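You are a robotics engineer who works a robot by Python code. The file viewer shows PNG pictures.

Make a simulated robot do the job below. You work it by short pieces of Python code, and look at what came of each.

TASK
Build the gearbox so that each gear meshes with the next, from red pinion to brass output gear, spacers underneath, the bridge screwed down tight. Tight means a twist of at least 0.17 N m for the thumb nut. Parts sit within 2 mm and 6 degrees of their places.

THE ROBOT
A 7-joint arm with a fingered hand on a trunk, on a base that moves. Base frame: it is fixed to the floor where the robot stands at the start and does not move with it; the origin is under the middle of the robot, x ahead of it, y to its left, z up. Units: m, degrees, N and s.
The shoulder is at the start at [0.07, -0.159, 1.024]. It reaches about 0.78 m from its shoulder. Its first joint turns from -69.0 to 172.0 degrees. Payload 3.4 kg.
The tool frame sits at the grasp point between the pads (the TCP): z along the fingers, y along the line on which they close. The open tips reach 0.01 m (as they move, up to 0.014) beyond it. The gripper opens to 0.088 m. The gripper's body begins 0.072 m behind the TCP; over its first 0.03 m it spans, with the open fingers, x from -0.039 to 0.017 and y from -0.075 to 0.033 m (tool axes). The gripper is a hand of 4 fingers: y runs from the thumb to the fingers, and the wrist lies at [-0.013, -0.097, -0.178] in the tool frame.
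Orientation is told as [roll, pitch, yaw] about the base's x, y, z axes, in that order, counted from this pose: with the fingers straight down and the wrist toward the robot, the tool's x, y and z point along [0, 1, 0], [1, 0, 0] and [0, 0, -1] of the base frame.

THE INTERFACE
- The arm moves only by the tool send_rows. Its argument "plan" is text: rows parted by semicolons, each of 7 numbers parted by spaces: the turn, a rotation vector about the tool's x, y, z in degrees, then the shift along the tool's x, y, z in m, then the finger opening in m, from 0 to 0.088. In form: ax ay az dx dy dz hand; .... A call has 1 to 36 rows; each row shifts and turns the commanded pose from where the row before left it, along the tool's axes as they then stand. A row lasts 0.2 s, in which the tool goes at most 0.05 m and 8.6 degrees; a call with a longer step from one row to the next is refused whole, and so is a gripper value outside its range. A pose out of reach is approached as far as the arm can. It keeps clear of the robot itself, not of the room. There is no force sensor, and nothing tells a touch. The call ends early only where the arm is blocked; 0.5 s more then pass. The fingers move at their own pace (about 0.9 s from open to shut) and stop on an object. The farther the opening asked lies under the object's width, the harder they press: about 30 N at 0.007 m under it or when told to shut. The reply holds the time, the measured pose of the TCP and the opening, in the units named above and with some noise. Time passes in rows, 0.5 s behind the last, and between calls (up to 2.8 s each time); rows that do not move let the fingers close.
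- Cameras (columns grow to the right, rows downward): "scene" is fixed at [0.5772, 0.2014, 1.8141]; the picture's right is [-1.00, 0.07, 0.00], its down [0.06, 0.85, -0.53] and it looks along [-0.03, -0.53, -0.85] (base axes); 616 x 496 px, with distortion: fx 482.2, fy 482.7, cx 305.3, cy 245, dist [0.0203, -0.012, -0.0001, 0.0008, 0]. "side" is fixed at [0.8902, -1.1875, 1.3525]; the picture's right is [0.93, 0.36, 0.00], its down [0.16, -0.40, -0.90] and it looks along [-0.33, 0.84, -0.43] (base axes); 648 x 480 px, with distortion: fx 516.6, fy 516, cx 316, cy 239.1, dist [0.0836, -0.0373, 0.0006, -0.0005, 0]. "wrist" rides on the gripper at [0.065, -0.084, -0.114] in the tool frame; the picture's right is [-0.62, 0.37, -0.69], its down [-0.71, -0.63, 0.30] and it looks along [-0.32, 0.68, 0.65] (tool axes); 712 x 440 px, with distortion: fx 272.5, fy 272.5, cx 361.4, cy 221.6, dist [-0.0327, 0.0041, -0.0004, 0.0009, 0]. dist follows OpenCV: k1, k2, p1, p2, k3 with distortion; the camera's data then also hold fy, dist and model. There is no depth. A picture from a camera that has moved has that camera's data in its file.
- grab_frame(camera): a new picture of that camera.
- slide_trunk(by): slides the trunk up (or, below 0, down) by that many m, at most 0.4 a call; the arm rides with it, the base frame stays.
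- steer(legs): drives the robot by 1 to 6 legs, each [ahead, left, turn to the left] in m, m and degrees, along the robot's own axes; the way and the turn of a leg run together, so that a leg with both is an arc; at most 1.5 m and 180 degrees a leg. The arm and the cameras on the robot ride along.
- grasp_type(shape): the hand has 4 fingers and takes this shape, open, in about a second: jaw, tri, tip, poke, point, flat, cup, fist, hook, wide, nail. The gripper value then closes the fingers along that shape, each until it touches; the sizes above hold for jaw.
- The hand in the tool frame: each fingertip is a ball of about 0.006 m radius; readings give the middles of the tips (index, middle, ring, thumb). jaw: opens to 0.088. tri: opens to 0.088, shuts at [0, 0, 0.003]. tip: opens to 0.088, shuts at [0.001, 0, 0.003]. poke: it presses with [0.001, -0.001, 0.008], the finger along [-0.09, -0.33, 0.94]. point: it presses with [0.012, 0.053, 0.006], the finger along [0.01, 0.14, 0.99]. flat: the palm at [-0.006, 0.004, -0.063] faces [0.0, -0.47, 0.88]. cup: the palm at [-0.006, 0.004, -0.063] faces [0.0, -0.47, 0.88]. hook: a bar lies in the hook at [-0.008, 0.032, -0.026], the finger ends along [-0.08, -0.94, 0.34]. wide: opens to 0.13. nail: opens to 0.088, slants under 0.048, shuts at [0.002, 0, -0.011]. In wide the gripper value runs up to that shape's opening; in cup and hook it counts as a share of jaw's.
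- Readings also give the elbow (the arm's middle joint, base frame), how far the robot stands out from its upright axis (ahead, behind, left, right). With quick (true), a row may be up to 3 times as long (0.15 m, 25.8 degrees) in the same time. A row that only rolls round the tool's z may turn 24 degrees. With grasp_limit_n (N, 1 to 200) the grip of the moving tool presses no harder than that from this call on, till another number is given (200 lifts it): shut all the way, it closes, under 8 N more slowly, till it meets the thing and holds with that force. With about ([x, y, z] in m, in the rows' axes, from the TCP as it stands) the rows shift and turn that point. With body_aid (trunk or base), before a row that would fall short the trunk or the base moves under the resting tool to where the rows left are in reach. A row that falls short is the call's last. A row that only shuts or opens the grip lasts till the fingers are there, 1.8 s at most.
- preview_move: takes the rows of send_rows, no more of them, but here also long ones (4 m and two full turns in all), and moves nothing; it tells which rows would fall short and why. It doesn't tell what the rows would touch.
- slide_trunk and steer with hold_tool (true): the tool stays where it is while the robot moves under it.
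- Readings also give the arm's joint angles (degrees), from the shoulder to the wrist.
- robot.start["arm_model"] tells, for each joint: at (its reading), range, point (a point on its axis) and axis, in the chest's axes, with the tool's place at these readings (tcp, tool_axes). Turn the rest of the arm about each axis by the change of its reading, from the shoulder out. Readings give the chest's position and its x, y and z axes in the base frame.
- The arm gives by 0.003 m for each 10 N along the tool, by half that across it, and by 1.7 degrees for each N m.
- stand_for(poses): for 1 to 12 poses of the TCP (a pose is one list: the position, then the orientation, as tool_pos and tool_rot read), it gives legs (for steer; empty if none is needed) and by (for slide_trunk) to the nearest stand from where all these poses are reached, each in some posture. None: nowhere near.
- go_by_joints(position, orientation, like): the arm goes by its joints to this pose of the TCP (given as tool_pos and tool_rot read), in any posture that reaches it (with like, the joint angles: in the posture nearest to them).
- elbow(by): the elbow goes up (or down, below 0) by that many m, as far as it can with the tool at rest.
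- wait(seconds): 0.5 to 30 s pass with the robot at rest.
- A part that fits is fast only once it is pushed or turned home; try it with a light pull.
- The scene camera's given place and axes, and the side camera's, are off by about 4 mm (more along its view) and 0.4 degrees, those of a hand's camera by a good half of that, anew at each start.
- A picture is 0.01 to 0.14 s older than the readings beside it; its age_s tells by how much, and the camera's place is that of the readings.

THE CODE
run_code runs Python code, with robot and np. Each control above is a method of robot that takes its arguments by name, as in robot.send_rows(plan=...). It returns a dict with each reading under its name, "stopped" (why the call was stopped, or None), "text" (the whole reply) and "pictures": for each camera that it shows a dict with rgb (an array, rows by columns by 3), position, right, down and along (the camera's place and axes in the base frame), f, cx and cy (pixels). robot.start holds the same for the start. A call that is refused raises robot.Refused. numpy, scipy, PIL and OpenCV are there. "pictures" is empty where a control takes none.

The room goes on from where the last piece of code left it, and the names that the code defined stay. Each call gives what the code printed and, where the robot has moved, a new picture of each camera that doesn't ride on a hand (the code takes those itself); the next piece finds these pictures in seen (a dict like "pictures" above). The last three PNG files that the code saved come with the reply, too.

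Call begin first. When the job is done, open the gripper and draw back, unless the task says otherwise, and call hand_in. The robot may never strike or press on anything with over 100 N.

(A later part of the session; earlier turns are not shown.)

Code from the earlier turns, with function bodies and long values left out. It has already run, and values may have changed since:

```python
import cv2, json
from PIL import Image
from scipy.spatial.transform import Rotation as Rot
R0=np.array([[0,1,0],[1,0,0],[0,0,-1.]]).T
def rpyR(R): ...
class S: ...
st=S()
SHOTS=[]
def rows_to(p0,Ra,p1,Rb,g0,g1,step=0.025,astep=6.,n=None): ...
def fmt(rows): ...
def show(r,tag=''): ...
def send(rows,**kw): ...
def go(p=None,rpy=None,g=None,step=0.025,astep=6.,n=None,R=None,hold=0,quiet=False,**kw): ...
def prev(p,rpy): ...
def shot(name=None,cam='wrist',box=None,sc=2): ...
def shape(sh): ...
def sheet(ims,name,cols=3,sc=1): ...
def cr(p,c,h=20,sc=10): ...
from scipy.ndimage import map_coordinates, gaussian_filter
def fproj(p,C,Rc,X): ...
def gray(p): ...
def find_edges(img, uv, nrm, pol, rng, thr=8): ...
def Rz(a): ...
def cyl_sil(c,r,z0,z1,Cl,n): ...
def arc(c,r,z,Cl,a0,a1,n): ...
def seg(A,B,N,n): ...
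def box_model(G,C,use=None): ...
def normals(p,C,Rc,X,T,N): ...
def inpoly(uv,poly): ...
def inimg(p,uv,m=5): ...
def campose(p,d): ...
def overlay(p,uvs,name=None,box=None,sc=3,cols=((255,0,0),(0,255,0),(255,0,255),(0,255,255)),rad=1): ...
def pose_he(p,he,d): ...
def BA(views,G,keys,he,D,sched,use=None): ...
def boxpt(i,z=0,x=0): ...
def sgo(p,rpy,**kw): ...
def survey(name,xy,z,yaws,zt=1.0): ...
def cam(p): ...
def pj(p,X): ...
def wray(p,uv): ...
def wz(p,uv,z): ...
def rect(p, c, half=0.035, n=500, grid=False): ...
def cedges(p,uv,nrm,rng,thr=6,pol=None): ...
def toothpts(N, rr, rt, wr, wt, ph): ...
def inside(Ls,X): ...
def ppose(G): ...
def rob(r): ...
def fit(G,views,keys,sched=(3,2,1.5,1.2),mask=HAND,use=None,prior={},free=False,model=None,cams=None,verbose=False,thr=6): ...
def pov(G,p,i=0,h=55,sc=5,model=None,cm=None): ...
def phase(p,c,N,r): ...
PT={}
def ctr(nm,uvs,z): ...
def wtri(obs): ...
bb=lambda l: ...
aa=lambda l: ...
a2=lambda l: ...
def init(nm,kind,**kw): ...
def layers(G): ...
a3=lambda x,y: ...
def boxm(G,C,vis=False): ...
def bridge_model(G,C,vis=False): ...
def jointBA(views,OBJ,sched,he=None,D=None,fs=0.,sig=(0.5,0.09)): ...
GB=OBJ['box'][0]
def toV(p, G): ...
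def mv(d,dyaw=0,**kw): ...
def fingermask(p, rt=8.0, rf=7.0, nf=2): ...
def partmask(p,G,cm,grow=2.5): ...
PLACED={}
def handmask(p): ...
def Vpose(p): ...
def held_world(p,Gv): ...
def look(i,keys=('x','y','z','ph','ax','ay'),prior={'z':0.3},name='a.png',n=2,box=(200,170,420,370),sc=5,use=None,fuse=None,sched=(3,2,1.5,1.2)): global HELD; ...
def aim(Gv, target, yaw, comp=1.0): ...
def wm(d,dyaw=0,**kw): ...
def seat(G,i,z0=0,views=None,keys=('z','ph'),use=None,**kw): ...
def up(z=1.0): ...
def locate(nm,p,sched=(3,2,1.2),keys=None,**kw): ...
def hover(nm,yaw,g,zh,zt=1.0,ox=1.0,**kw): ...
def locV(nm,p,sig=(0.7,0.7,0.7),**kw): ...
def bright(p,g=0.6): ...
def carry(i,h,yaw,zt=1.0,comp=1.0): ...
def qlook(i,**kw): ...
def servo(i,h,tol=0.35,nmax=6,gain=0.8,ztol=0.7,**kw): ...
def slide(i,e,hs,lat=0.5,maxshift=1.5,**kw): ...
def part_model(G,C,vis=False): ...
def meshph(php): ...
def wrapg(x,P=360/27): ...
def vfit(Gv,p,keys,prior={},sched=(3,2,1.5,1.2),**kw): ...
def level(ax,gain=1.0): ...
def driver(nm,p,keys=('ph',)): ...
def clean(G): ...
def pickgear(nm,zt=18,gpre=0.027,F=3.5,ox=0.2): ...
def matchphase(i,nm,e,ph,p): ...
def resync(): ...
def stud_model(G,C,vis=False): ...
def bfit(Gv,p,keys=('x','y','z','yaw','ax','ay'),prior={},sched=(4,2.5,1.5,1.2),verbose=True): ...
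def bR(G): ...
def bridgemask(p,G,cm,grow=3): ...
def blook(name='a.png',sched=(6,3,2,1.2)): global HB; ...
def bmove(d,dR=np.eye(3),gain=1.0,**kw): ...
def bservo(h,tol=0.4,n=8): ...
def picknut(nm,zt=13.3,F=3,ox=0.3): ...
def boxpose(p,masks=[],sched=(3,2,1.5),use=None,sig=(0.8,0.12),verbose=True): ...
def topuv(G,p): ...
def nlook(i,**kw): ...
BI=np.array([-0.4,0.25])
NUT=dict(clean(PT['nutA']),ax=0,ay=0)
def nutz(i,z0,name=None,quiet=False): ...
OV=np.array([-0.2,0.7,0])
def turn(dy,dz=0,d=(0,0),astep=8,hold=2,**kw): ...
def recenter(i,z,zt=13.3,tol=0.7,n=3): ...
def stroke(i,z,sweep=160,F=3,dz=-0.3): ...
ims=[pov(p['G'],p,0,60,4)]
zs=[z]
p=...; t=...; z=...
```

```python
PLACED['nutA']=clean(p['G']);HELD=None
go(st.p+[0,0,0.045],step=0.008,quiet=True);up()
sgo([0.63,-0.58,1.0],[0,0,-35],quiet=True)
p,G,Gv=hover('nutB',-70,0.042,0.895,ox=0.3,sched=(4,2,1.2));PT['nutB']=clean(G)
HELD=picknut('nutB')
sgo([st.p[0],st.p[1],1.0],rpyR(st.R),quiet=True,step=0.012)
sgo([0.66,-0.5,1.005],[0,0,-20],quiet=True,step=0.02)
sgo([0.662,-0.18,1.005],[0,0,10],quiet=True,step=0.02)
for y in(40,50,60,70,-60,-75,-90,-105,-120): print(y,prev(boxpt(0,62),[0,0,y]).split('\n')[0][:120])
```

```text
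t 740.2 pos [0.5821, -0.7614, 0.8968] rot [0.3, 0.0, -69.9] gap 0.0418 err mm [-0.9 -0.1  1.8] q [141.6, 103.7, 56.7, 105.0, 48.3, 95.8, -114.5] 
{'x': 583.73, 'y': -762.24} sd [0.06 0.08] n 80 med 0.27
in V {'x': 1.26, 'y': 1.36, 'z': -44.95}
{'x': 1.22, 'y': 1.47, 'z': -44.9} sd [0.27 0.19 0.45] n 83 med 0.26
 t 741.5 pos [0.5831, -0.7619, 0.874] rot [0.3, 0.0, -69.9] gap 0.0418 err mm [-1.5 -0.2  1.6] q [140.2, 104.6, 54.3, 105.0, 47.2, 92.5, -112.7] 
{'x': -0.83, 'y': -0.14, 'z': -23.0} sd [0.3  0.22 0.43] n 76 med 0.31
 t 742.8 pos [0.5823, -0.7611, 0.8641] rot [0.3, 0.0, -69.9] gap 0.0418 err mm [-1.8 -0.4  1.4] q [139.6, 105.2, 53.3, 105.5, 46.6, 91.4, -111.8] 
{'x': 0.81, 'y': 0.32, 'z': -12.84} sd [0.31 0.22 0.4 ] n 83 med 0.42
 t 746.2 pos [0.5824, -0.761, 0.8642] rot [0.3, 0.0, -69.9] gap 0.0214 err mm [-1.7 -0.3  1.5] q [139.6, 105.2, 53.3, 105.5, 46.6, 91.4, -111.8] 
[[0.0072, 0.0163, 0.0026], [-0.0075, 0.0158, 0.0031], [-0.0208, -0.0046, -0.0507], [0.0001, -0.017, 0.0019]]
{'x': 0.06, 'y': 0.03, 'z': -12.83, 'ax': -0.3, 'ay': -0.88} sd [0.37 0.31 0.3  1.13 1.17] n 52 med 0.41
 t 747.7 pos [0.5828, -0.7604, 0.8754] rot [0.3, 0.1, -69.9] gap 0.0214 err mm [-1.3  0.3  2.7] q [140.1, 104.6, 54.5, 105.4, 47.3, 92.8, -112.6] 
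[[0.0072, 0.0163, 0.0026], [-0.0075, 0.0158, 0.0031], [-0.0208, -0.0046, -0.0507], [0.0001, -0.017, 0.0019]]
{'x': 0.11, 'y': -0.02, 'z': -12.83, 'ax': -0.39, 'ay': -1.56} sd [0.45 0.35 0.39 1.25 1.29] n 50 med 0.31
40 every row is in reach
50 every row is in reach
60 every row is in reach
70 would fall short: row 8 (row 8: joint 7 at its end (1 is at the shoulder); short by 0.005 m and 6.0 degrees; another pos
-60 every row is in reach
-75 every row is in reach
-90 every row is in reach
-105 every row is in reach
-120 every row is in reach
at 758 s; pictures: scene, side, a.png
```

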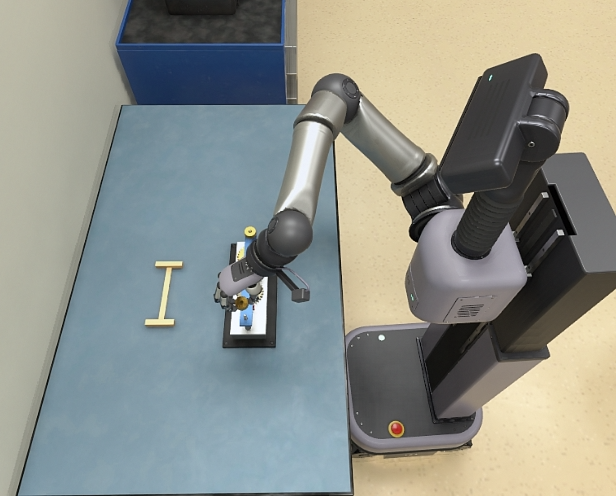

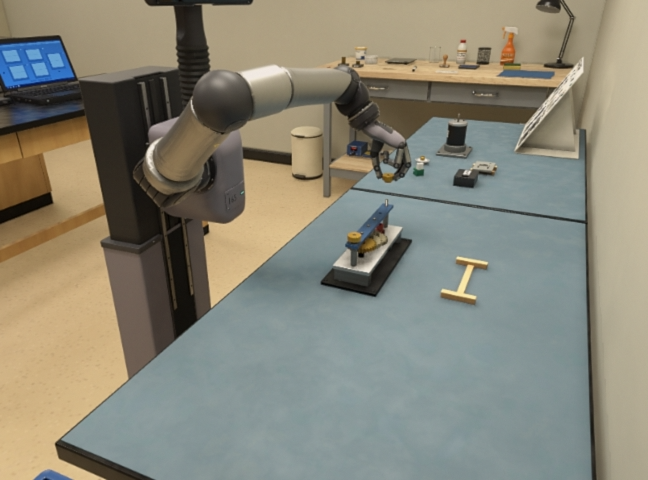

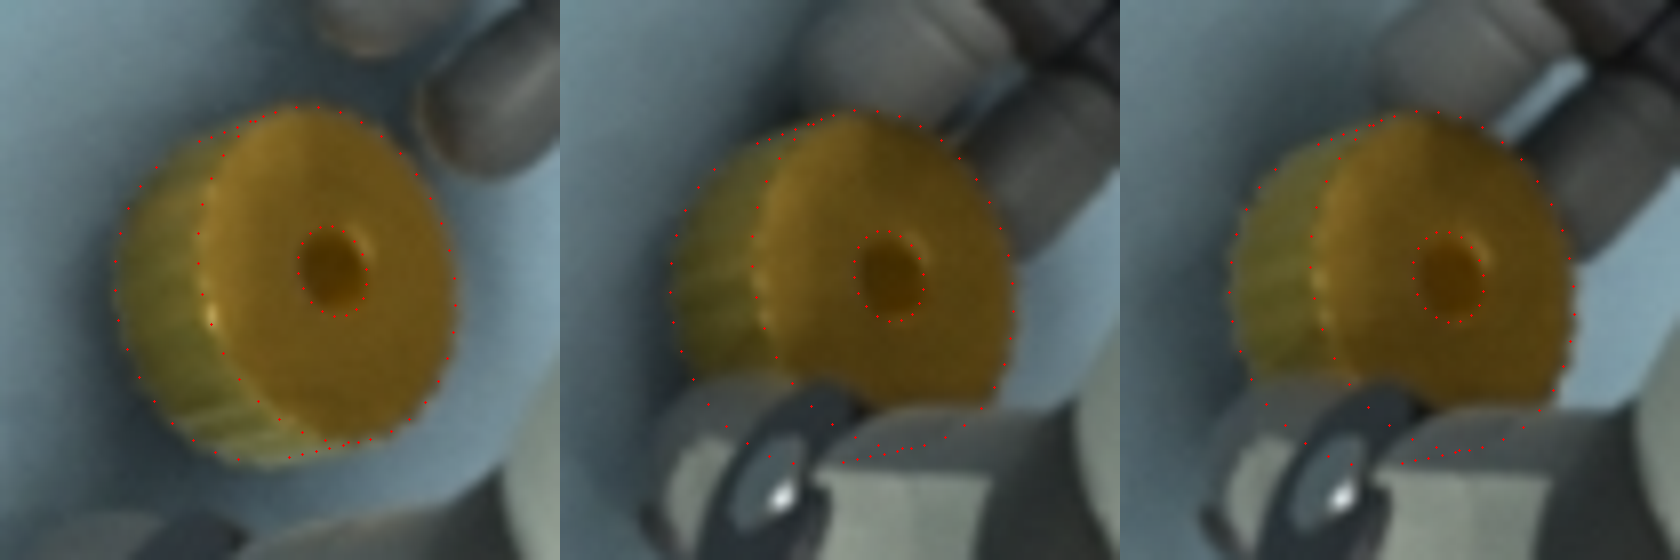

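```python
HELD['ax']=0;HELD['ay']=-0.5
carry(0,73,45,zt=1.005)
e,ax,p,t=nlook(0)
wm([*(BI-e[:2]),67-e[2]],quiet=True);e,ax,p,t=nlook(0)
BI=np.array([-0.3,0.1])
for k in range(5):
    if np.hypot(*(BI-e[:2]))<0.5 and e[2]<65.3: break
    wm([*(0.5*(BI-e[:2])),max(-1,64.5-e[2])],quiet=True,step=0.001);e,ax,p,t=nlook(0)
u0=topuv(HELD,p)
for k in range(5):
    wm([*(0.5*(BI-e[:2])),-1.2],quiet=True,step=0.001);e,ax,p,t=nlook(0)
    if topuv(HELD,p)[0]-u0[0]>1.0: break
```

```text
t 761.7 pos [0.6624, -0.181, 0.979] rot [0.1, 0.1, 44.6] gap 0.0197 err mm [ 0.3 -1.8  3.2] q [121.6, 35.6, 79.3, 109.0, 98.2, 57.1, -148.3] 
  e [ 0.75 -2.24 76.28] tilt [-1.5 -0.9] ph 44.7 | inhand [  0.01  -0.03 -12.8   -0.51  -1.73] gap 0.0197
      top uv [344.51 267.32] tcp [ 0.75 -2.24 89.08]
  e [-0.53  0.29 67.06] tilt [-1.5 -0.9] ph 44.7 | inhand [ -0.02  -0.01 -12.78  -0.49  -1.68] gap 0.0197
      top uv [344.51 267.32] tcp [-0.51  0.31 79.84]
  e [-0.96  0.47 66.28] tilt [-1.5 -0.8] ph 44.6 | inhand [ -0.04  -0.02 -12.75  -0.54  -1.67] gap 0.0197
      top uv [344.51 267.33] tcp [-0.92  0.5  79.03]
  e [-0.28  0.55 65.48] tilt [-1.5 -0.9] ph 44.7 | inhand [ -0.06   0.   -12.72  -0.53  -1.69] gap 0.0197
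      top uv [344.51 267.33] tcp [-0.22  0.58 78.2 ]
  e [-0.55  0.56 64.14] tilt [-1.8 -0.1] ph 44.6 | inhand [ -0.    -0.24 -12.68  -1.31  -1.33] gap 0.0197
      top uv [344.72 267.16] tcp [-0.71  0.72 76.82]
  e [-0.95  0.2  64.21] tilt [-0.5 -0.9] ph 44.6 | inhand [ -0.53   0.31 -12.65   0.11  -0.99] gap 0.0197
      top uv [344.23 267.52] tcp [-0.33  0.34 76.86]
  e [-0.9  -0.26 64.55] tilt [ 0.9 -1.9] ph 44.7 | inhand [ -0.66   0.83 -12.64   1.85  -0.67] gap 0.0197
      top uv [344.13 267.51] tcp [ 0.16 -0.4  77.19]
  e [-0.77 -0.18 63.19] tilt [ 2.4 -2.4] ph 44.6 | inhand [ -0.72   1.07 -12.63   3.23  -0.03] gap 0.0197
      top uv [344.34 267.51] tcp [ 0.52 -0.45 75.82]
  e [-0.9  -0.16 62.34] tilt [ 2.2 -2.4] ph 44.7 | inhand [ -0.77   1.05 -12.62   3.13  -0.03] gap 0.0197
      top uv [344.31 267.57] tcp [ 0.39 -0.4  74.97]
  e [-1.04 -0.05 61.02] tilt [ 3.  -2.4] ph 44.7 | inhand [ -0.93   1.26 -12.63   3.81   0.48] gap 0.0197
      top uv [344.22 267.58] tcp [ 0.51 -0.31 73.66]
  e [-0.84 -0.1  60.5 ] tilt [ 3.2 -2.5] ph 44.7 | inhand [ -0.93   1.29 -12.66   3.96   0.6 ] gap 0.0197
      top uv [344.22 267.55] tcp [ 0.73 -0.39 73.16]
  e [-0.64 -0.01 59.01] tilt [ 3.8 -2.6] ph 44.7 | inhand [ -0.9    1.4  -12.68   4.47   0.78] gap 0.0197
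      top uv [344.27 267.49] tcp [ 1.   -0.37 71.69]
at 772 s; pictures: scene, side, a.png
```

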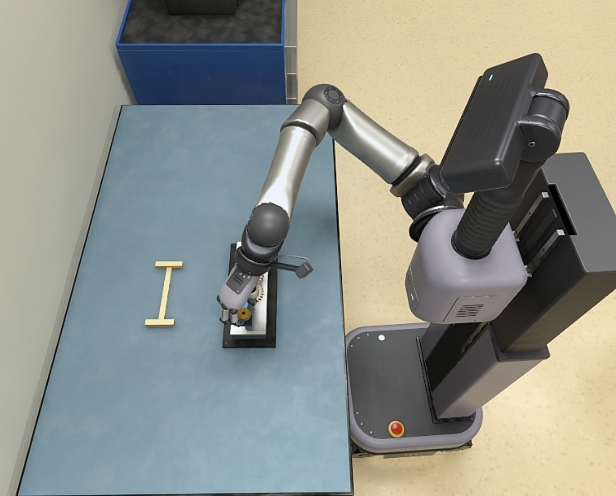

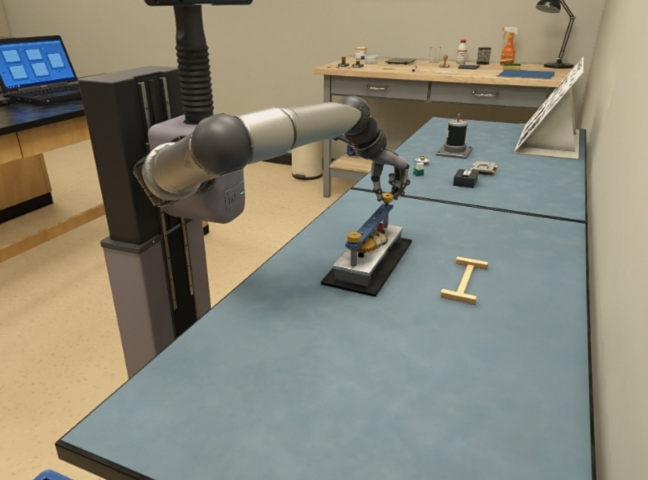

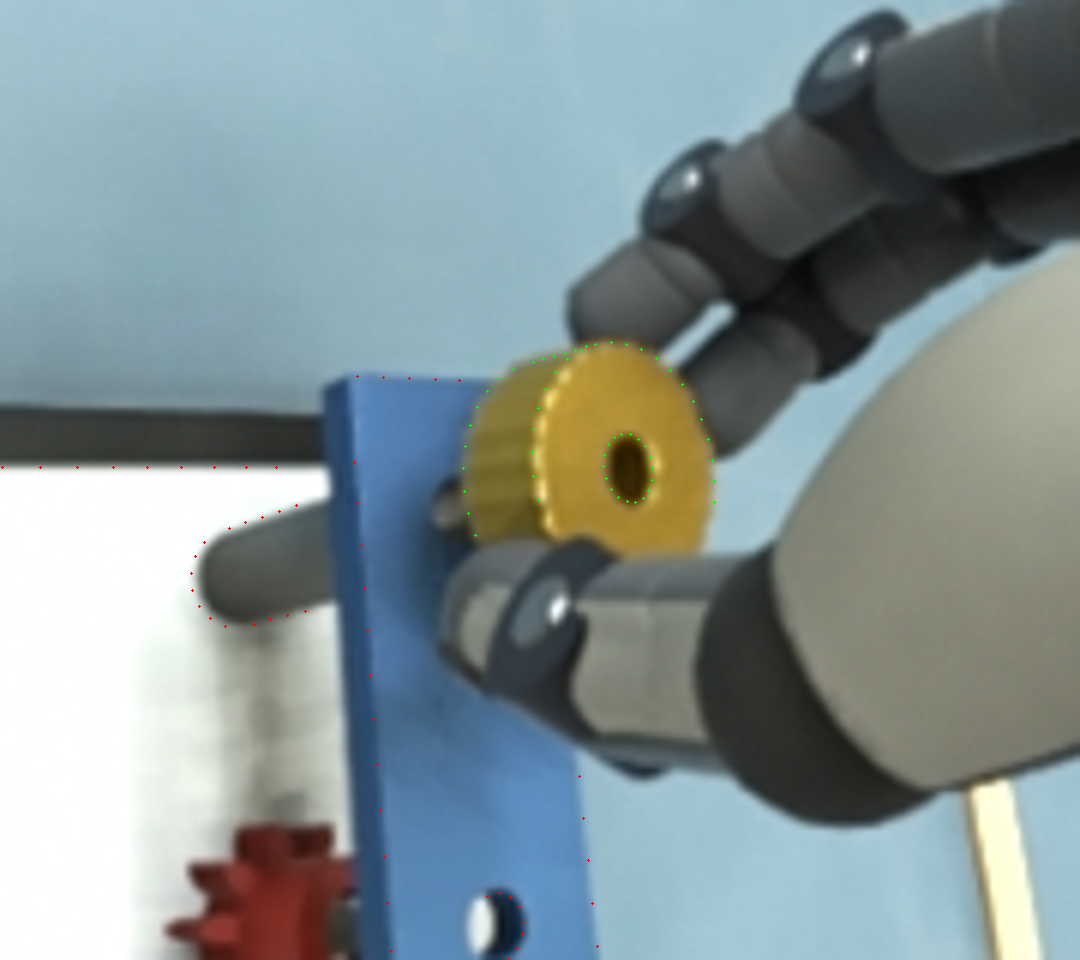

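```python
wm([-0.4-t[0],0.2-t[1],-0.5],quiet=True,step=0.001);e,ax,p,t=nlook(0)
for k in range(8):
    wm([*(0.4*(np.array([-0.3,0.1])-t[:2])),max(-1.4,63.9-t[2])],quiet=True,step=0.001);e,ax,p,t=nlook(0)
    if t[2]<64.4: break
z,t,p=nutz(0,52,'b.png')
```

```text
e [-1.13  0.26 57.93] tilt [ 1.1 -1.4] ph 44.6 | inhand [ -0.91   0.77 -12.68   1.73  -0.23] gap 0.0197
      top uv [344.02 267.73] tcp [ 0.08  0.34 70.6 ]
  e [-1.03  0.29 56.63] tilt [ 1.2 -1.6] ph 44.6 | inhand [ -0.95   0.85 -12.65   1.88  -0.32] gap 0.0192
      top uv [343.95 267.75] tcp [ 0.26  0.33 69.28]
  e [-1.52  0.1  54.96] tilt [ 0.1 -0.3] ph 44.6 | inhand [ -1.38   0.43 -12.62   0.17  -0.22] gap 0.0191
      top uv [343.67 268.25] tcp [-0.22  0.75 67.58]
  e [-1.91 -0.3  53.7 ] tilt [-0.1 -0.1] ph 44.7 | inhand [ -1.98   0.82 -12.62  -0.03  -0.09] gap 0.0191
      top uv [342.73 268.48] tcp [ 0.07  0.48 66.31]
  e [-1.56 -0.05 53.39] tilt [-0.6 -0.3] ph 44.7 | inhand [ -0.97   0.75 -12.56  -0.19  -0.68] gap 0.0192
      top uv [343.47 267.36] tcp [-0.34  0.12 65.95]
  e [-0.56  0.04 52.49] tilt [-1.1 -0.6] ph 44.7 | inhand [ -0.36   0.35 -12.45  -0.2   -1.45] gap 0.0192
      top uv [344.36 267.24] tcp [-0.05  0.09 64.94]
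  e [ 0.11  0.23 51.78] tilt [-1.3 -0.7] ph 44.7 | inhand [  0.63  -0.39 -12.28  -0.28  -1.68] gap 0.0198
      top uv [346.06 266.8 ] tcp [-0.6   0.12 64.06]
  yaw 45 nut z 51.56 dxy [-0.05  0.06] tcp [-0.56  0.13 63.99] gap 0.0198 n 54 92 q [120.0, 35.2, 77.0, 111.0, 94.4, 54.6, -145.6]
at 778 s; pictures: scene, side, a.png, b.png
```

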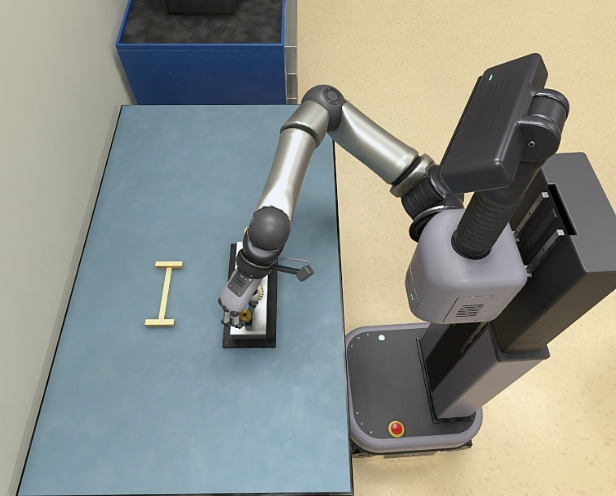

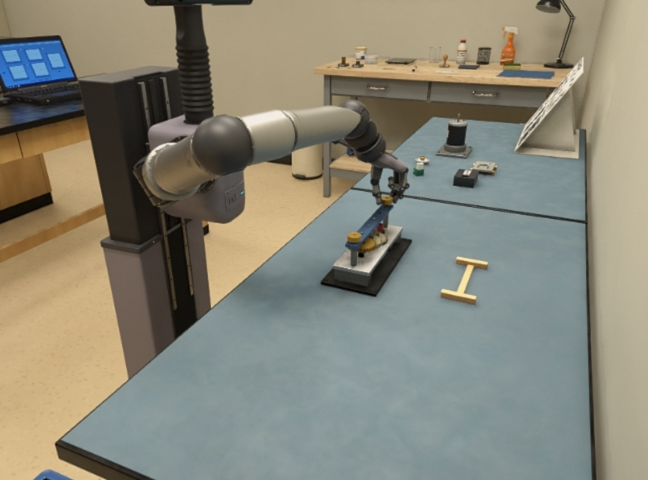

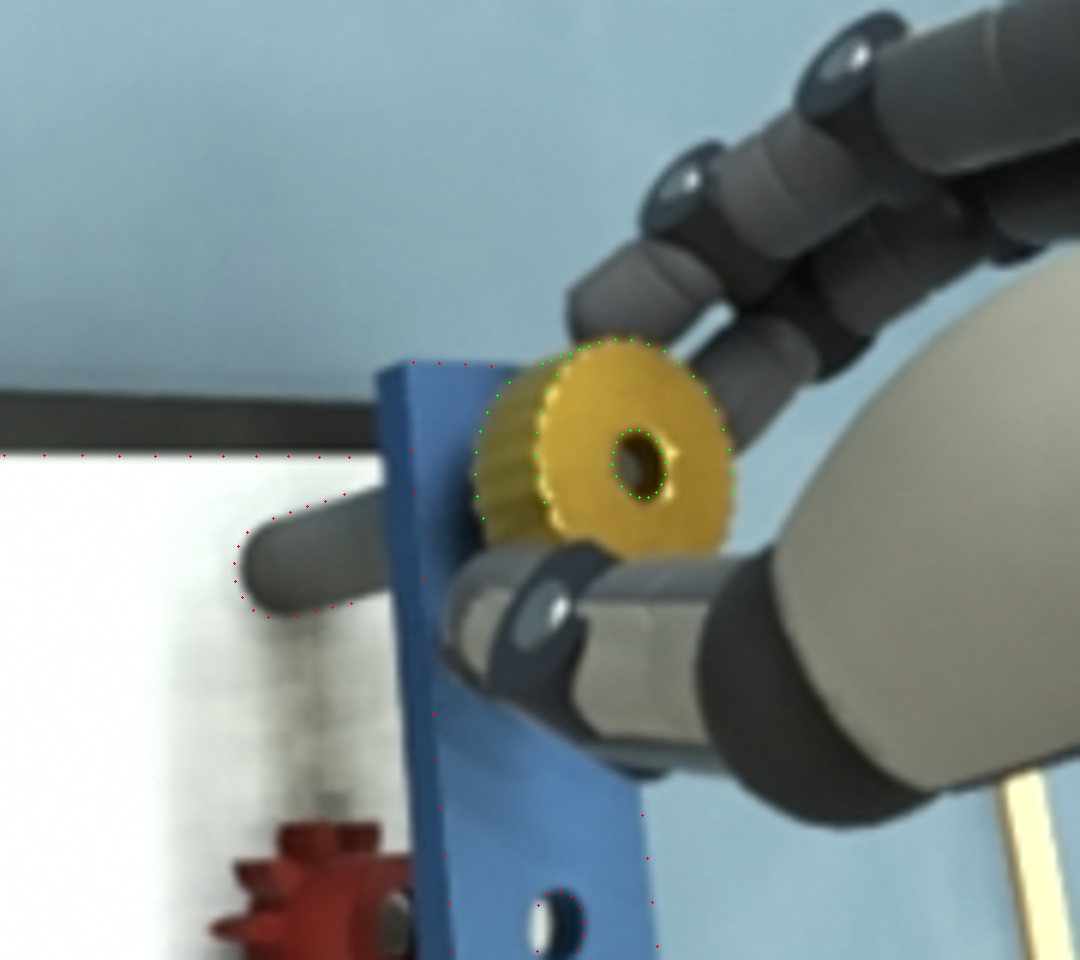

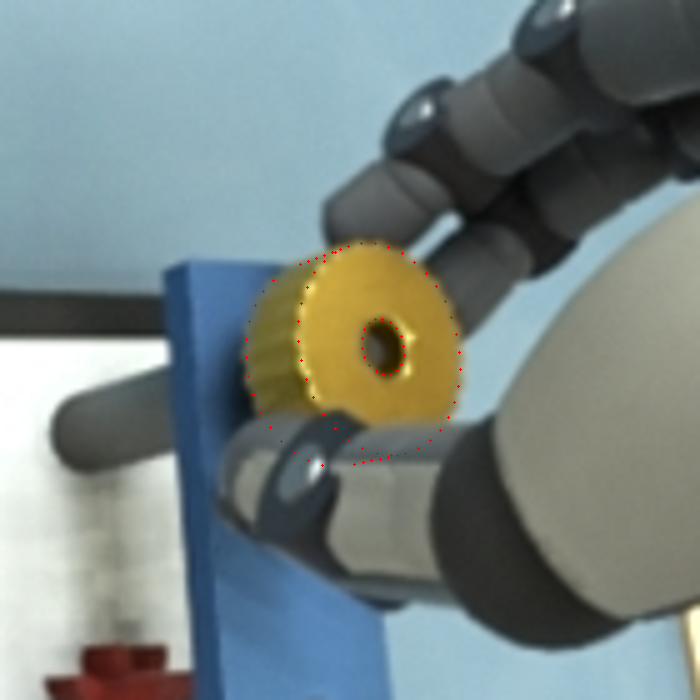

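```python
OV=np.array([-0.2,0.4,0]);HELD=None
def canturn(dy):
    rows=rows_to(st.p,st.R,st.p,Rz(np.radians(dy))@st.R,st.g,st.g,0.05,8);return robot.preview_move(plan=fmt(rows))['text'].startswith('every row')
done=0
for k in range(4):
    if not canturn(-35): print('limit');break
    o=(st.R@R0.T)@OV
    turn(-35,-0.1,-0.5*(t+o)[:2]);done+=35;z,t,p=nutz(0,z)
sc=robot.grab_frame(camera='scene')['pictures']['scene'];Image.fromarray(sc['rgb']).save('b.png')
go(g=0.036,hold=1,quiet=True);turn(done/2,0.7,hold=0);turn(done/2)
z,t,p=recenter(0,51.2);Image.fromarray(pov(p['G'],p,0,70,5)).save('a.png');print(done,canturn(-140))
```

```text
yaw 10 nut z 51.70 dxy [0.04 0.24] tcp [-0.05 -0.15 63.24] gap 0.0198 n 55 120 q [127.3, 26.5, 72.3, 113.1, 84.2, 67.9, -100.7]
  yaw -25 nut z 51.63 dxy [0.38 0.22] tcp [-0.35 -0.13 62.97] gap 0.0196 n 55 110 q [130.7, 13.4, 69.6, 104.9, 91.4, 85.0, -69.2]
  yaw -60 nut z 51.63 dxy [0.13 0.07] tcp [-0.19  0.61 63.  ] gap 0.0194 n 52 61 q [129.4, 2.1, 67.0, 88.9, 105.2, 99.9, -45.7]
  yaw -95 nut z 50.80 dxy [ 0.52 -0.36] tcp [ 0.25 -0.1  61.53] gap 0.0194 n 53 140 q [128.6, -7.6, 58.3, 70.2, 124.8, 108.9, -25.6]
  yaw 45 nut z 51.15 dxy [-0.06  0.09] tcp [-0.49  0.35 64.7 ] gap 0.0347 n 65 88 q [124.7, 34.2, 72.0, 110.9, 97.7, 51.1, -146.3]
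140 True
at 792 s; pictures: scene, side, b.png, a.png
```

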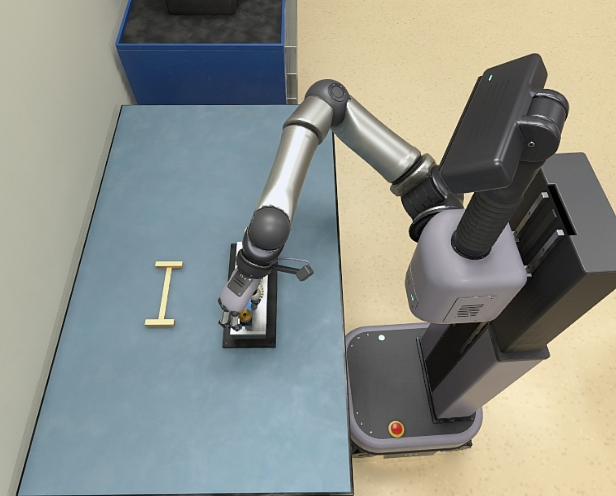

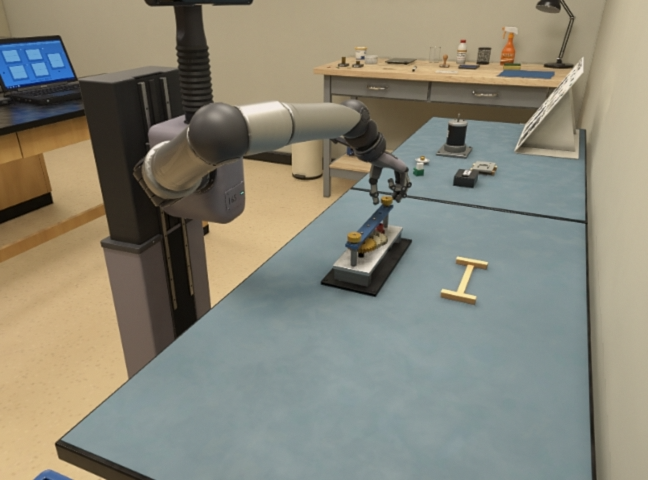

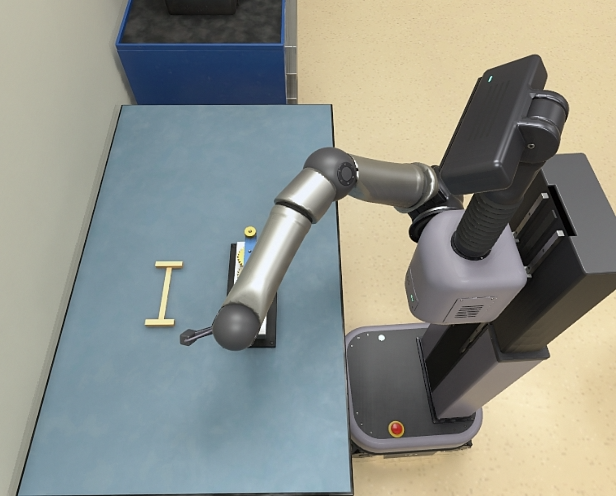

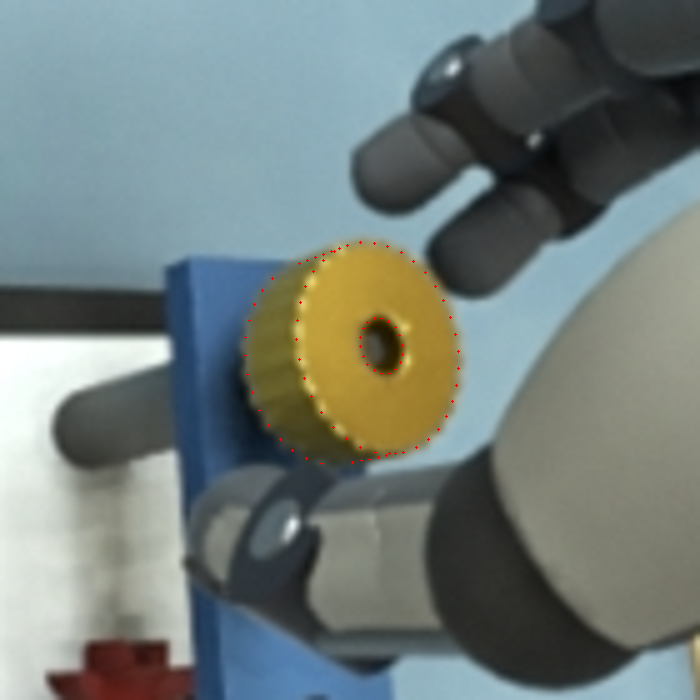

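```python
zs=[z]
for k in range(14):
    if not canturn(-140): print('limit');break
    z,t,p=stroke(0,z,sweep=140,dz=0.2);zs.append(z)
    if zs[-2]-zs[-1]<0.12 and z<48: break
print(np.round(zs,2));Image.fromarray(pov(p['G'],p,0,70,5)).save('a.png')
```

```text
yaw -95 nut z 50.29 dxy [ 0.6  -0.33] tcp [ 0.29  0.31 63.91] gap 0.0199 n 47 139 q [129.6, -8.4, 57.2, 69.8, 126.0, 108.4, -26.5]
  yaw 45 nut z 50.80 dxy [-0.04 -0.02] tcp [ 0.26 -0.1  64.37] gap 0.0351 n 67 89 q [124.6, 34.3, 71.9, 110.9, 97.6, 50.8, -146.2]
  yaw -95 nut z 50.25 dxy [ 0.73 -0.35] tcp [ 0.51  0.51 64.04] gap 0.0183 n 49 140 q [129.5, -8.7, 57.1, 69.7, 126.0, 108.6, -26.3]
  yaw 45 nut z 50.49 dxy [-0.05  0.03] tcp [ 0.51 -0.01 63.8 ] gap 0.0358 n 64 87 q [124.6, 34.2, 71.9, 110.9, 97.5, 50.8, -146.2]
  yaw -95 nut z 49.63 dxy [ 0.31 -0.17] tcp [-0.6   0.27 63.25] gap 0.0171 n 49 137 q [129.5, -8.5, 57.2, 69.8, 126.0, 108.6, -26.3]
  yaw 45 nut z 49.97 dxy [-0.06  0.09] tcp [ 0.07  0.2  63.69] gap 0.0354 n 66 88 q [125.2, 34.0, 71.3, 110.8, 98.1, 50.5, -146.3]
  yaw -95 nut z 49.33 dxy [ 0.57 -0.4 ] tcp [ 0.37  0.84 63.01] gap 0.0193 n 49 137 q [130.1, -8.7, 56.4, 70.0, 126.8, 107.8, -26.6]
  yaw 45 nut z 49.76 dxy [-0.04  0.05] tcp [ 0.94 -0.09 63.24] gap 0.0342 n 66 89 q [124.7, 34.2, 71.6, 110.6, 98.3, 50.5, -147.0]
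  yaw -95 nut z 48.93 dxy [ 0.79 -0.4 ] tcp [ 1.02  0.04 62.31] gap 0.0179 n 50 134 q [129.7, -8.6, 56.7, 69.9, 126.3, 108.1, -26.5]
  yaw 45 nut z 49.40 dxy [-0.05  0.04] tcp [ 0.77  0.17 62.92] gap 0.0347 n 68 89 q [125.4, 34.0, 70.8, 110.9, 98.1, 49.9, -146.4]
  yaw -95 nut z 48.79 dxy [ 0.78 -0.41] tcp [ 1.12 -0.89 61.67] gap 0.0155 n 46 133 q [130.0, -8.8, 56.0, 69.9, 126.8, 107.7, -26.8]
  yaw 45 nut z 49.10 dxy [-0.06  0.1 ] tcp [ 0.9  -0.01 62.3 ] gap 0.0369 n 65 88 q [124.9, 34.1, 71.3, 110.8, 98.1, 50.3, -146.6]
  yaw -95 nut z 48.30 dxy [ 0.51 -0.18] tcp [-0.07 -0.27 62.13] gap 0.0174 n 53 143 q [129.7, -8.8, 56.4, 69.8, 126.4, 108.2, -26.5]
  yaw 45 nut z 48.78 dxy [-0.06 -0.02] tcp [ 0.43 -0.45 62.23] gap 0.0361 n 68 88 q [125.4, 34.1, 70.6, 111.1, 98.1, 49.6, -146.4]
  yaw -95 nut z 48.08 dxy [ 0.56 -0.29] tcp [ 0.28  0.04 61.82] gap 0.0192 n 51 140 q [130.1, -8.7, 56.0, 70.3, 126.9, 107.3, -26.8]
  yaw 45 nut z 48.40 dxy [-0.08  0.06] tcp [-0.01 -0.24 61.83] gap 0.0352 n 66 87 q [125.7, 33.8, 70.3, 111.0, 98.4, 49.6, -146.4]
  yaw -95 nut z 47.53 dxy [ 0.7  -0.37] tcp [ 0.57  0.25 60.96] gap 0.0183 n 50 137 q [130.3, -9.1, 55.7, 70.0, 127.3, 107.4, -26.7]
  yaw 45 nut z 48.18 dxy [-0.08  0.08] tcp [ 0.5  -0.25 61.84] gap 0.0355 n 66 89 q [126.1, 33.7, 69.8, 111.0, 98.5, 49.2, -146.6]
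  yaw -95 nut z 47.32 dxy [ 0.81 -0.51] tcp [-0.06 -0.42 60.37] gap 0.018 n 45 135 q [130.4, -9.1, 55.3, 70.2, 127.5, 107.0, -26.9]
  yaw 45 nut z 47.73 dxy [-0.07  0.03] tcp [-0.09 -0.33 60.74] gap 0.0344 n 65 89 q [126.5, 33.7, 69.2, 111.3, 98.6, 48.6, -146.4]
  yaw -95 nut z 47.23 dxy [ 0.6  -0.28] tcp [ 1.32 -0.27 59.61] gap 0.0191 n 45 130 q [130.5, -9.5, 54.7, 70.0, 128.0, 106.8, -26.9]
  yaw 45 nut z 47.40 dxy [-0.09  0.11] tcp [-0.12 -0.56 61.27] gap 0.0367 n 66 87 q [126.6, 33.8, 69.4, 111.2, 98.8, 48.7, -146.6]
  yaw -95 nut z 47.05 dxy [ 0.58 -0.34] tcp [ 0.7  -0.27 60.49] gap 0.0194 n 46 139 q [130.9, -9.4, 54.7, 70.2, 128.1, 106.6, -27.2]
  yaw 45 nut z 47.44 dxy [-0.08  0.12] tcp [-0.01 -0.2  61.12] gap 0.0347 n 68 87 q [126.6, 33.5, 69.3, 111.0, 98.9, 48.9, -146.5]
[51.15 50.8  50.49 49.97 49.76 49.4  49.1  48.78 48.4  48.18 47.73 47.4  47.44]
at 947 s; pictures: scene, side, a.png
```

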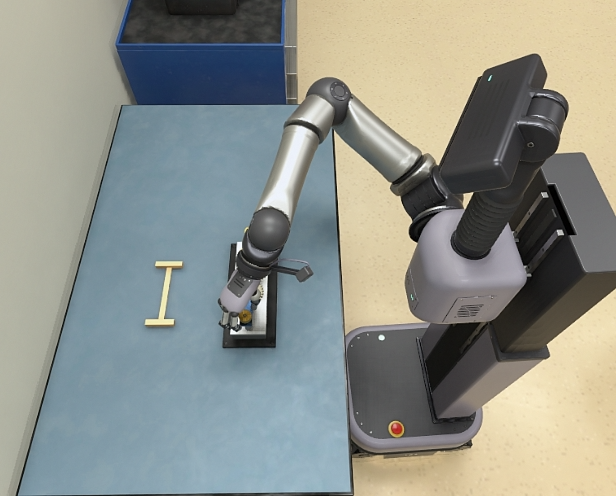

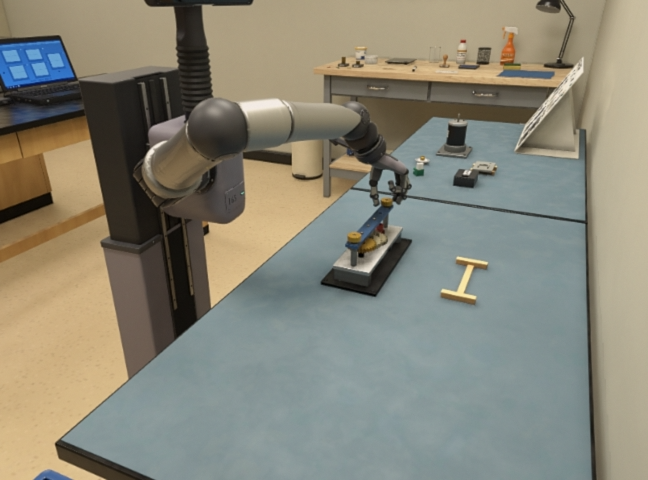

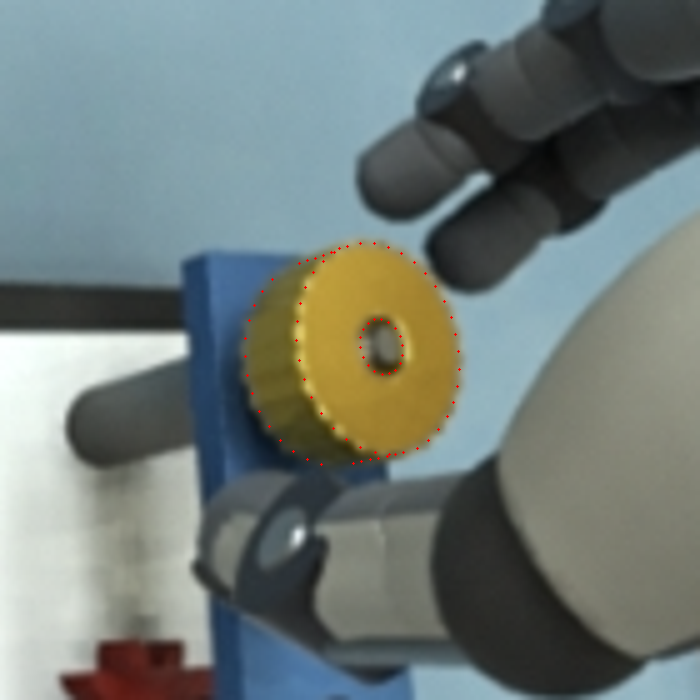

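```python
def unwrap(p,G,zs=np.linspace(7.5,15.2,24),r=11.9,span=75):
    C,Rc=cam(p);O=np.array([G['x'],G['y'],G['z']]);d=C*1000-O;a0=np.degrees(np.arctan2(d[1],d[0]));a=a0+np.arange(-span,span,0.5)
    X=np.stack([O[0]+r*np.cos(np.radians(a))[None]+0*zs[:,None],O[1]+r*np.sin(np.radians(a))[None]+0*zs[:,None],O[2]+zs[:,None]+0*a[None]],-1)/1000
    uv=fproj(p,C,Rc,X.reshape(-1,3)).reshape(len(zs),-1,2).astype(np.float32);return a,cv2.remap(p['rgb'].astype(np.float32),uv[...,0],uv[...,1],cv2.INTER_CUBIC)
def knurl(p,N=None,lo=-60,hi=8):
    G=p['G'];G=fit(G,[p],['x','y'],(1.5,1.2),mask=fingermask(p));a,im=unwrap(p,G,np.linspace(8,13,10));v=np.log(im[...,:2].mean((0,2)));v=v-gaussian_filter(v,14);a0=a.mean();w=np.clip(np.sin(np.pi*(a-a0-lo)/(hi-lo)),0,None)*((a-a0>lo)&(a-a0<hi))
    f=lambda n:(v*w*np.exp(1j*n*np.radians(a))).sum()/w.sum()
    if N is None: return {n:round(abs(f(n)),3) for n in range(14,50,2)}
    c=f(N);return np.degrees(np.angle(c))/N,abs(c)
ps=[q for q in SHOTS if 'G' in q][-6:]
ims=[]
for q in ps:
    a,im=unwrap(q,q['G']);ims.append(cv2.resize(np.clip(im[::-1]*1.6,0,255).astype(np.uint8),None,fx=4,fy=5))
sheet(ims,'a.png',1);print(knurl(ps[-1],lo=-65,hi=40));print(knurl([q for q in SHOTS if 'G' in q and abs(rpyR(q['cR'])[2]-20)<2][-1],lo=-65,hi=40))
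```

```text
{14: np.float64(0.002), 16: np.float64(0.005), 18: np.float64(0.008), 20: np.float64(0.01), 22: np.float64(0.011), 24: np.float64(0.012), 26: np.float64(0.009), 28: np.float64(0.007), 30: np.float64(0.005), 32: np.float64(0.002), 34: np.float64(0.002), 36: np.float64(0.002), 38: np.float64(0.0), 40: np.float64(0.001), 42: np.float64(0.001), 44: np.float64(0.002), 46: np.float64(0.002), 48: np.float64(0.002)}
{14: np.float64(0.007), 16: np.float64(0.017), 18: np.float64(0.019), 20: np.float64(0.018), 22: np.float64(0.019), 24: np.float64(0.016), 26: np.float64(0.01), 28: np.float64(0.006), 30: np.float64(0.005), 32: np.float64(0.003), 34: np.float64(0.001), 36: np.float64(0.001), 38: np.float64(0.002), 40: np.float64(0.002), 42: np.float64(0.001), 44: np.float64(0.001), 46: np.float64(0.002), 48: np.float64(0.002)}
at 947 s; pictures: a.png
```

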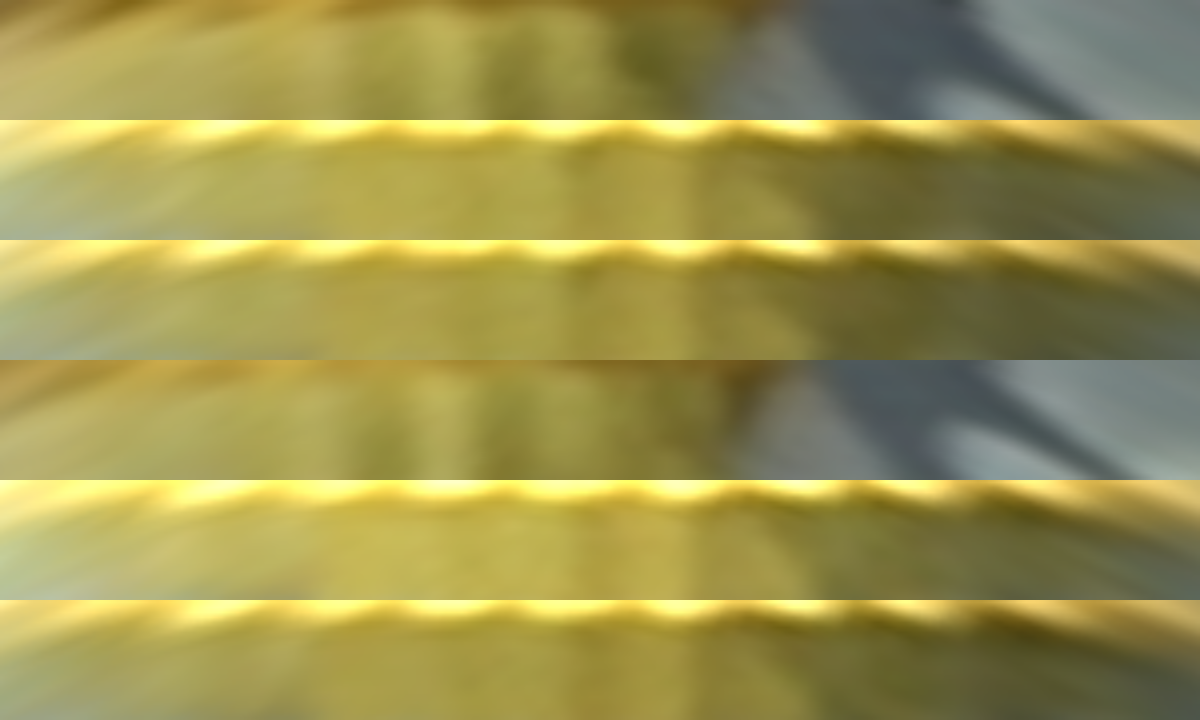

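```python
def rimph(p,lo=-62,hi=15):
    G=fit(p['G'],[p],['x','y'],(1.5,1.2),mask=fingermask(p));a,im=unwrap(p,G,np.linspace(14.2,15.4,5));v=np.log(im[...,:2].mean((0,2)));v=v-gaussian_filter(v,14);a0=a.mean()
    w=np.clip(np.sin(np.pi*(a-a0-lo)/(hi-lo)),0,None)*((a-a0>lo)&(a-a0<hi));c=(v*w*np.exp(24j*np.radians(a))).sum()/w.sum();return np.degrees(np.angle(c))/24,abs(c)
def track(i,acc,tag=''):
    z,t,p=nutz(i,47.4,quiet=True);f,a_=rimph(p);acc.append(acc[-1]+wrapg(f-acc[-1]+3,15)-3 if acc else f);Rv=Vpose(p)[1];ye=np.degrees(Rot.from_matrix(Rv@(st.R@R0.T).T).as_rotvec())
    print(tag,'yaw %.0f nut %.1f (amp %.3f) z %.2f'%(rpyR(st.R)[2],acc[-1]-acc[0],a_,z),'yawerr %.2f'%ye[2],'tcp',np.round(t,1),'tips',(np.array(st.last['fingertips'])[[0,1,3]]*1000).round(1).tolist());return p
def twist(i,F,n,da=6,acc=None,ims=None):
    acc=[] if acc is None else acc;ims=[] if ims is None else ims
    p=track(i,acc,'open');go(g=0.029,hold=1,quiet=True)
    go(g=0.0,grasp_limit_n=min(F,5),hold=3,quiet=True);go(g=0.0,grasp_limit_n=F,hold=4,quiet=True);p=track(i,acc,'grip');ims.append(cr(p,(345,268),45,4))
    for k in range(n):
        turn(-da,astep=3,hold=1);p=track(i,acc);ims.append(cr(p,(345,268),45,4))
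        tp=np.array(st.last['fingertips'])
        if tp[3,1]>-0.008 or abs(tp[3,0])>0.011: print('grip is going');break
    go(g=0.036,hold=2,quiet=True);p=track(i,acc,'free');ims.append(cr(p,(345,268),45,4))
    return acc,ims
z,t,p=recenter(0,47.4,zt=11.8)
acc,ims=twist(0,12,8);sheet(ims,'a.png',5)
```

```text
yaw 45 nut z 47.43 dxy [-0.11  0.13] tcp [ 0.27 -0.31 59.29] gap 0.0347 n 69 89 q [126.5, 33.6, 69.1, 111.1, 98.7, 48.7, -146.3]
open yaw 45 nut 0.0 (amp 0.058) z 47.45 yawerr -0.42 tcp [ 0.3 -0.3 59.2] tips [[7.3, 23.3, 4.0], [-6.9, 23.7, 4.5], [-0.4, -25.0, 3.0]]
grip yaw 45 nut 0.2 (amp 0.064) z 47.32 yawerr -0.38 tcp [ 0.4 -0.1 58.6] tips [[8.6, 14.6, 4.5], [-7.3, 14.2, 3.3], [-0.1, -16.2, 2.2]]
 yaw 39 nut -0.4 (amp 0.063) z 47.48 yawerr 0.12 tcp [ 0.2 -0.2 58.7] tips [[8.6, 14.6, 4.5], [-7.2, 13.9, 2.7], [-0.7, -15.8, 1.9]]
 yaw 33 nut -5.9 (amp 0.056) z 47.55 yawerr -0.05 tcp [ 0.3 -0.3 58.7] tips [[8.6, 14.6, 4.5], [-7.2, 13.9, 2.7], [-0.7, -15.8, 1.9]]
 yaw 27 nut -11.9 (amp 0.053) z 47.56 yawerr -0.14 tcp [ 0.8 -0.3 58.4] tips [[8.6, 14.6, 4.5], [-7.2, 13.9, 2.7], [-0.7, -15.8, 1.9]]
 yaw 21 nut -16.9 (amp 0.052) z 47.47 yawerr 0.15 tcp [ 0.6 -0.3 58.6] tips [[8.6, 14.6, 4.5], [-7.2, 13.9, 2.7], [-0.7, -15.8, 1.9]]
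 yaw 15 nut -21.2 (amp 0.050) z 47.56 yawerr 0.03 tcp [ 0.6 -0.3 58.6] tips [[8.6, 14.6, 4.5], [-7.2, 13.9, 2.7], [-0.7, -15.8, 1.9]]
 yaw 9 nut -25.4 (amp 0.052) z 47.50 yawerr 0.06 tcp [ 0.8 -0.5 59. ] tips [[8.6, 14.6, 4.5], [-7.2, 13.9, 2.7], [-0.9, -17.2, 2.2]]
 yaw 3 nut -25.6 (amp 0.040) z 47.51 yawerr 0.56 tcp [ 0.6 -1.2 58.8] tips [[7.7, 13.6, 3.3], [-6.4, 12.6, 2.9], [-1.2, -16.1, 2.2]]
 yaw -3 nut -28.2 (amp 0.040) z 47.42 yawerr 0.05 tcp [ 0.4 -0.5 59. ] tips [[8.3, 12.5, 3.2], [-6.4, 12.6, 2.9], [4.3, -16.2, 2.1]]
free yaw -3 nut -28.1 (amp 0.038) z 47.47 yawerr -0.30 tcp [ 1.1  0.2 59.5] tips [[8.2, 23.2, 2.9], [-6.7, 23.5, 3.3], [-0.2, -23.9, 3.0]]
at 961 s; pictures: scene, side, a.png
```

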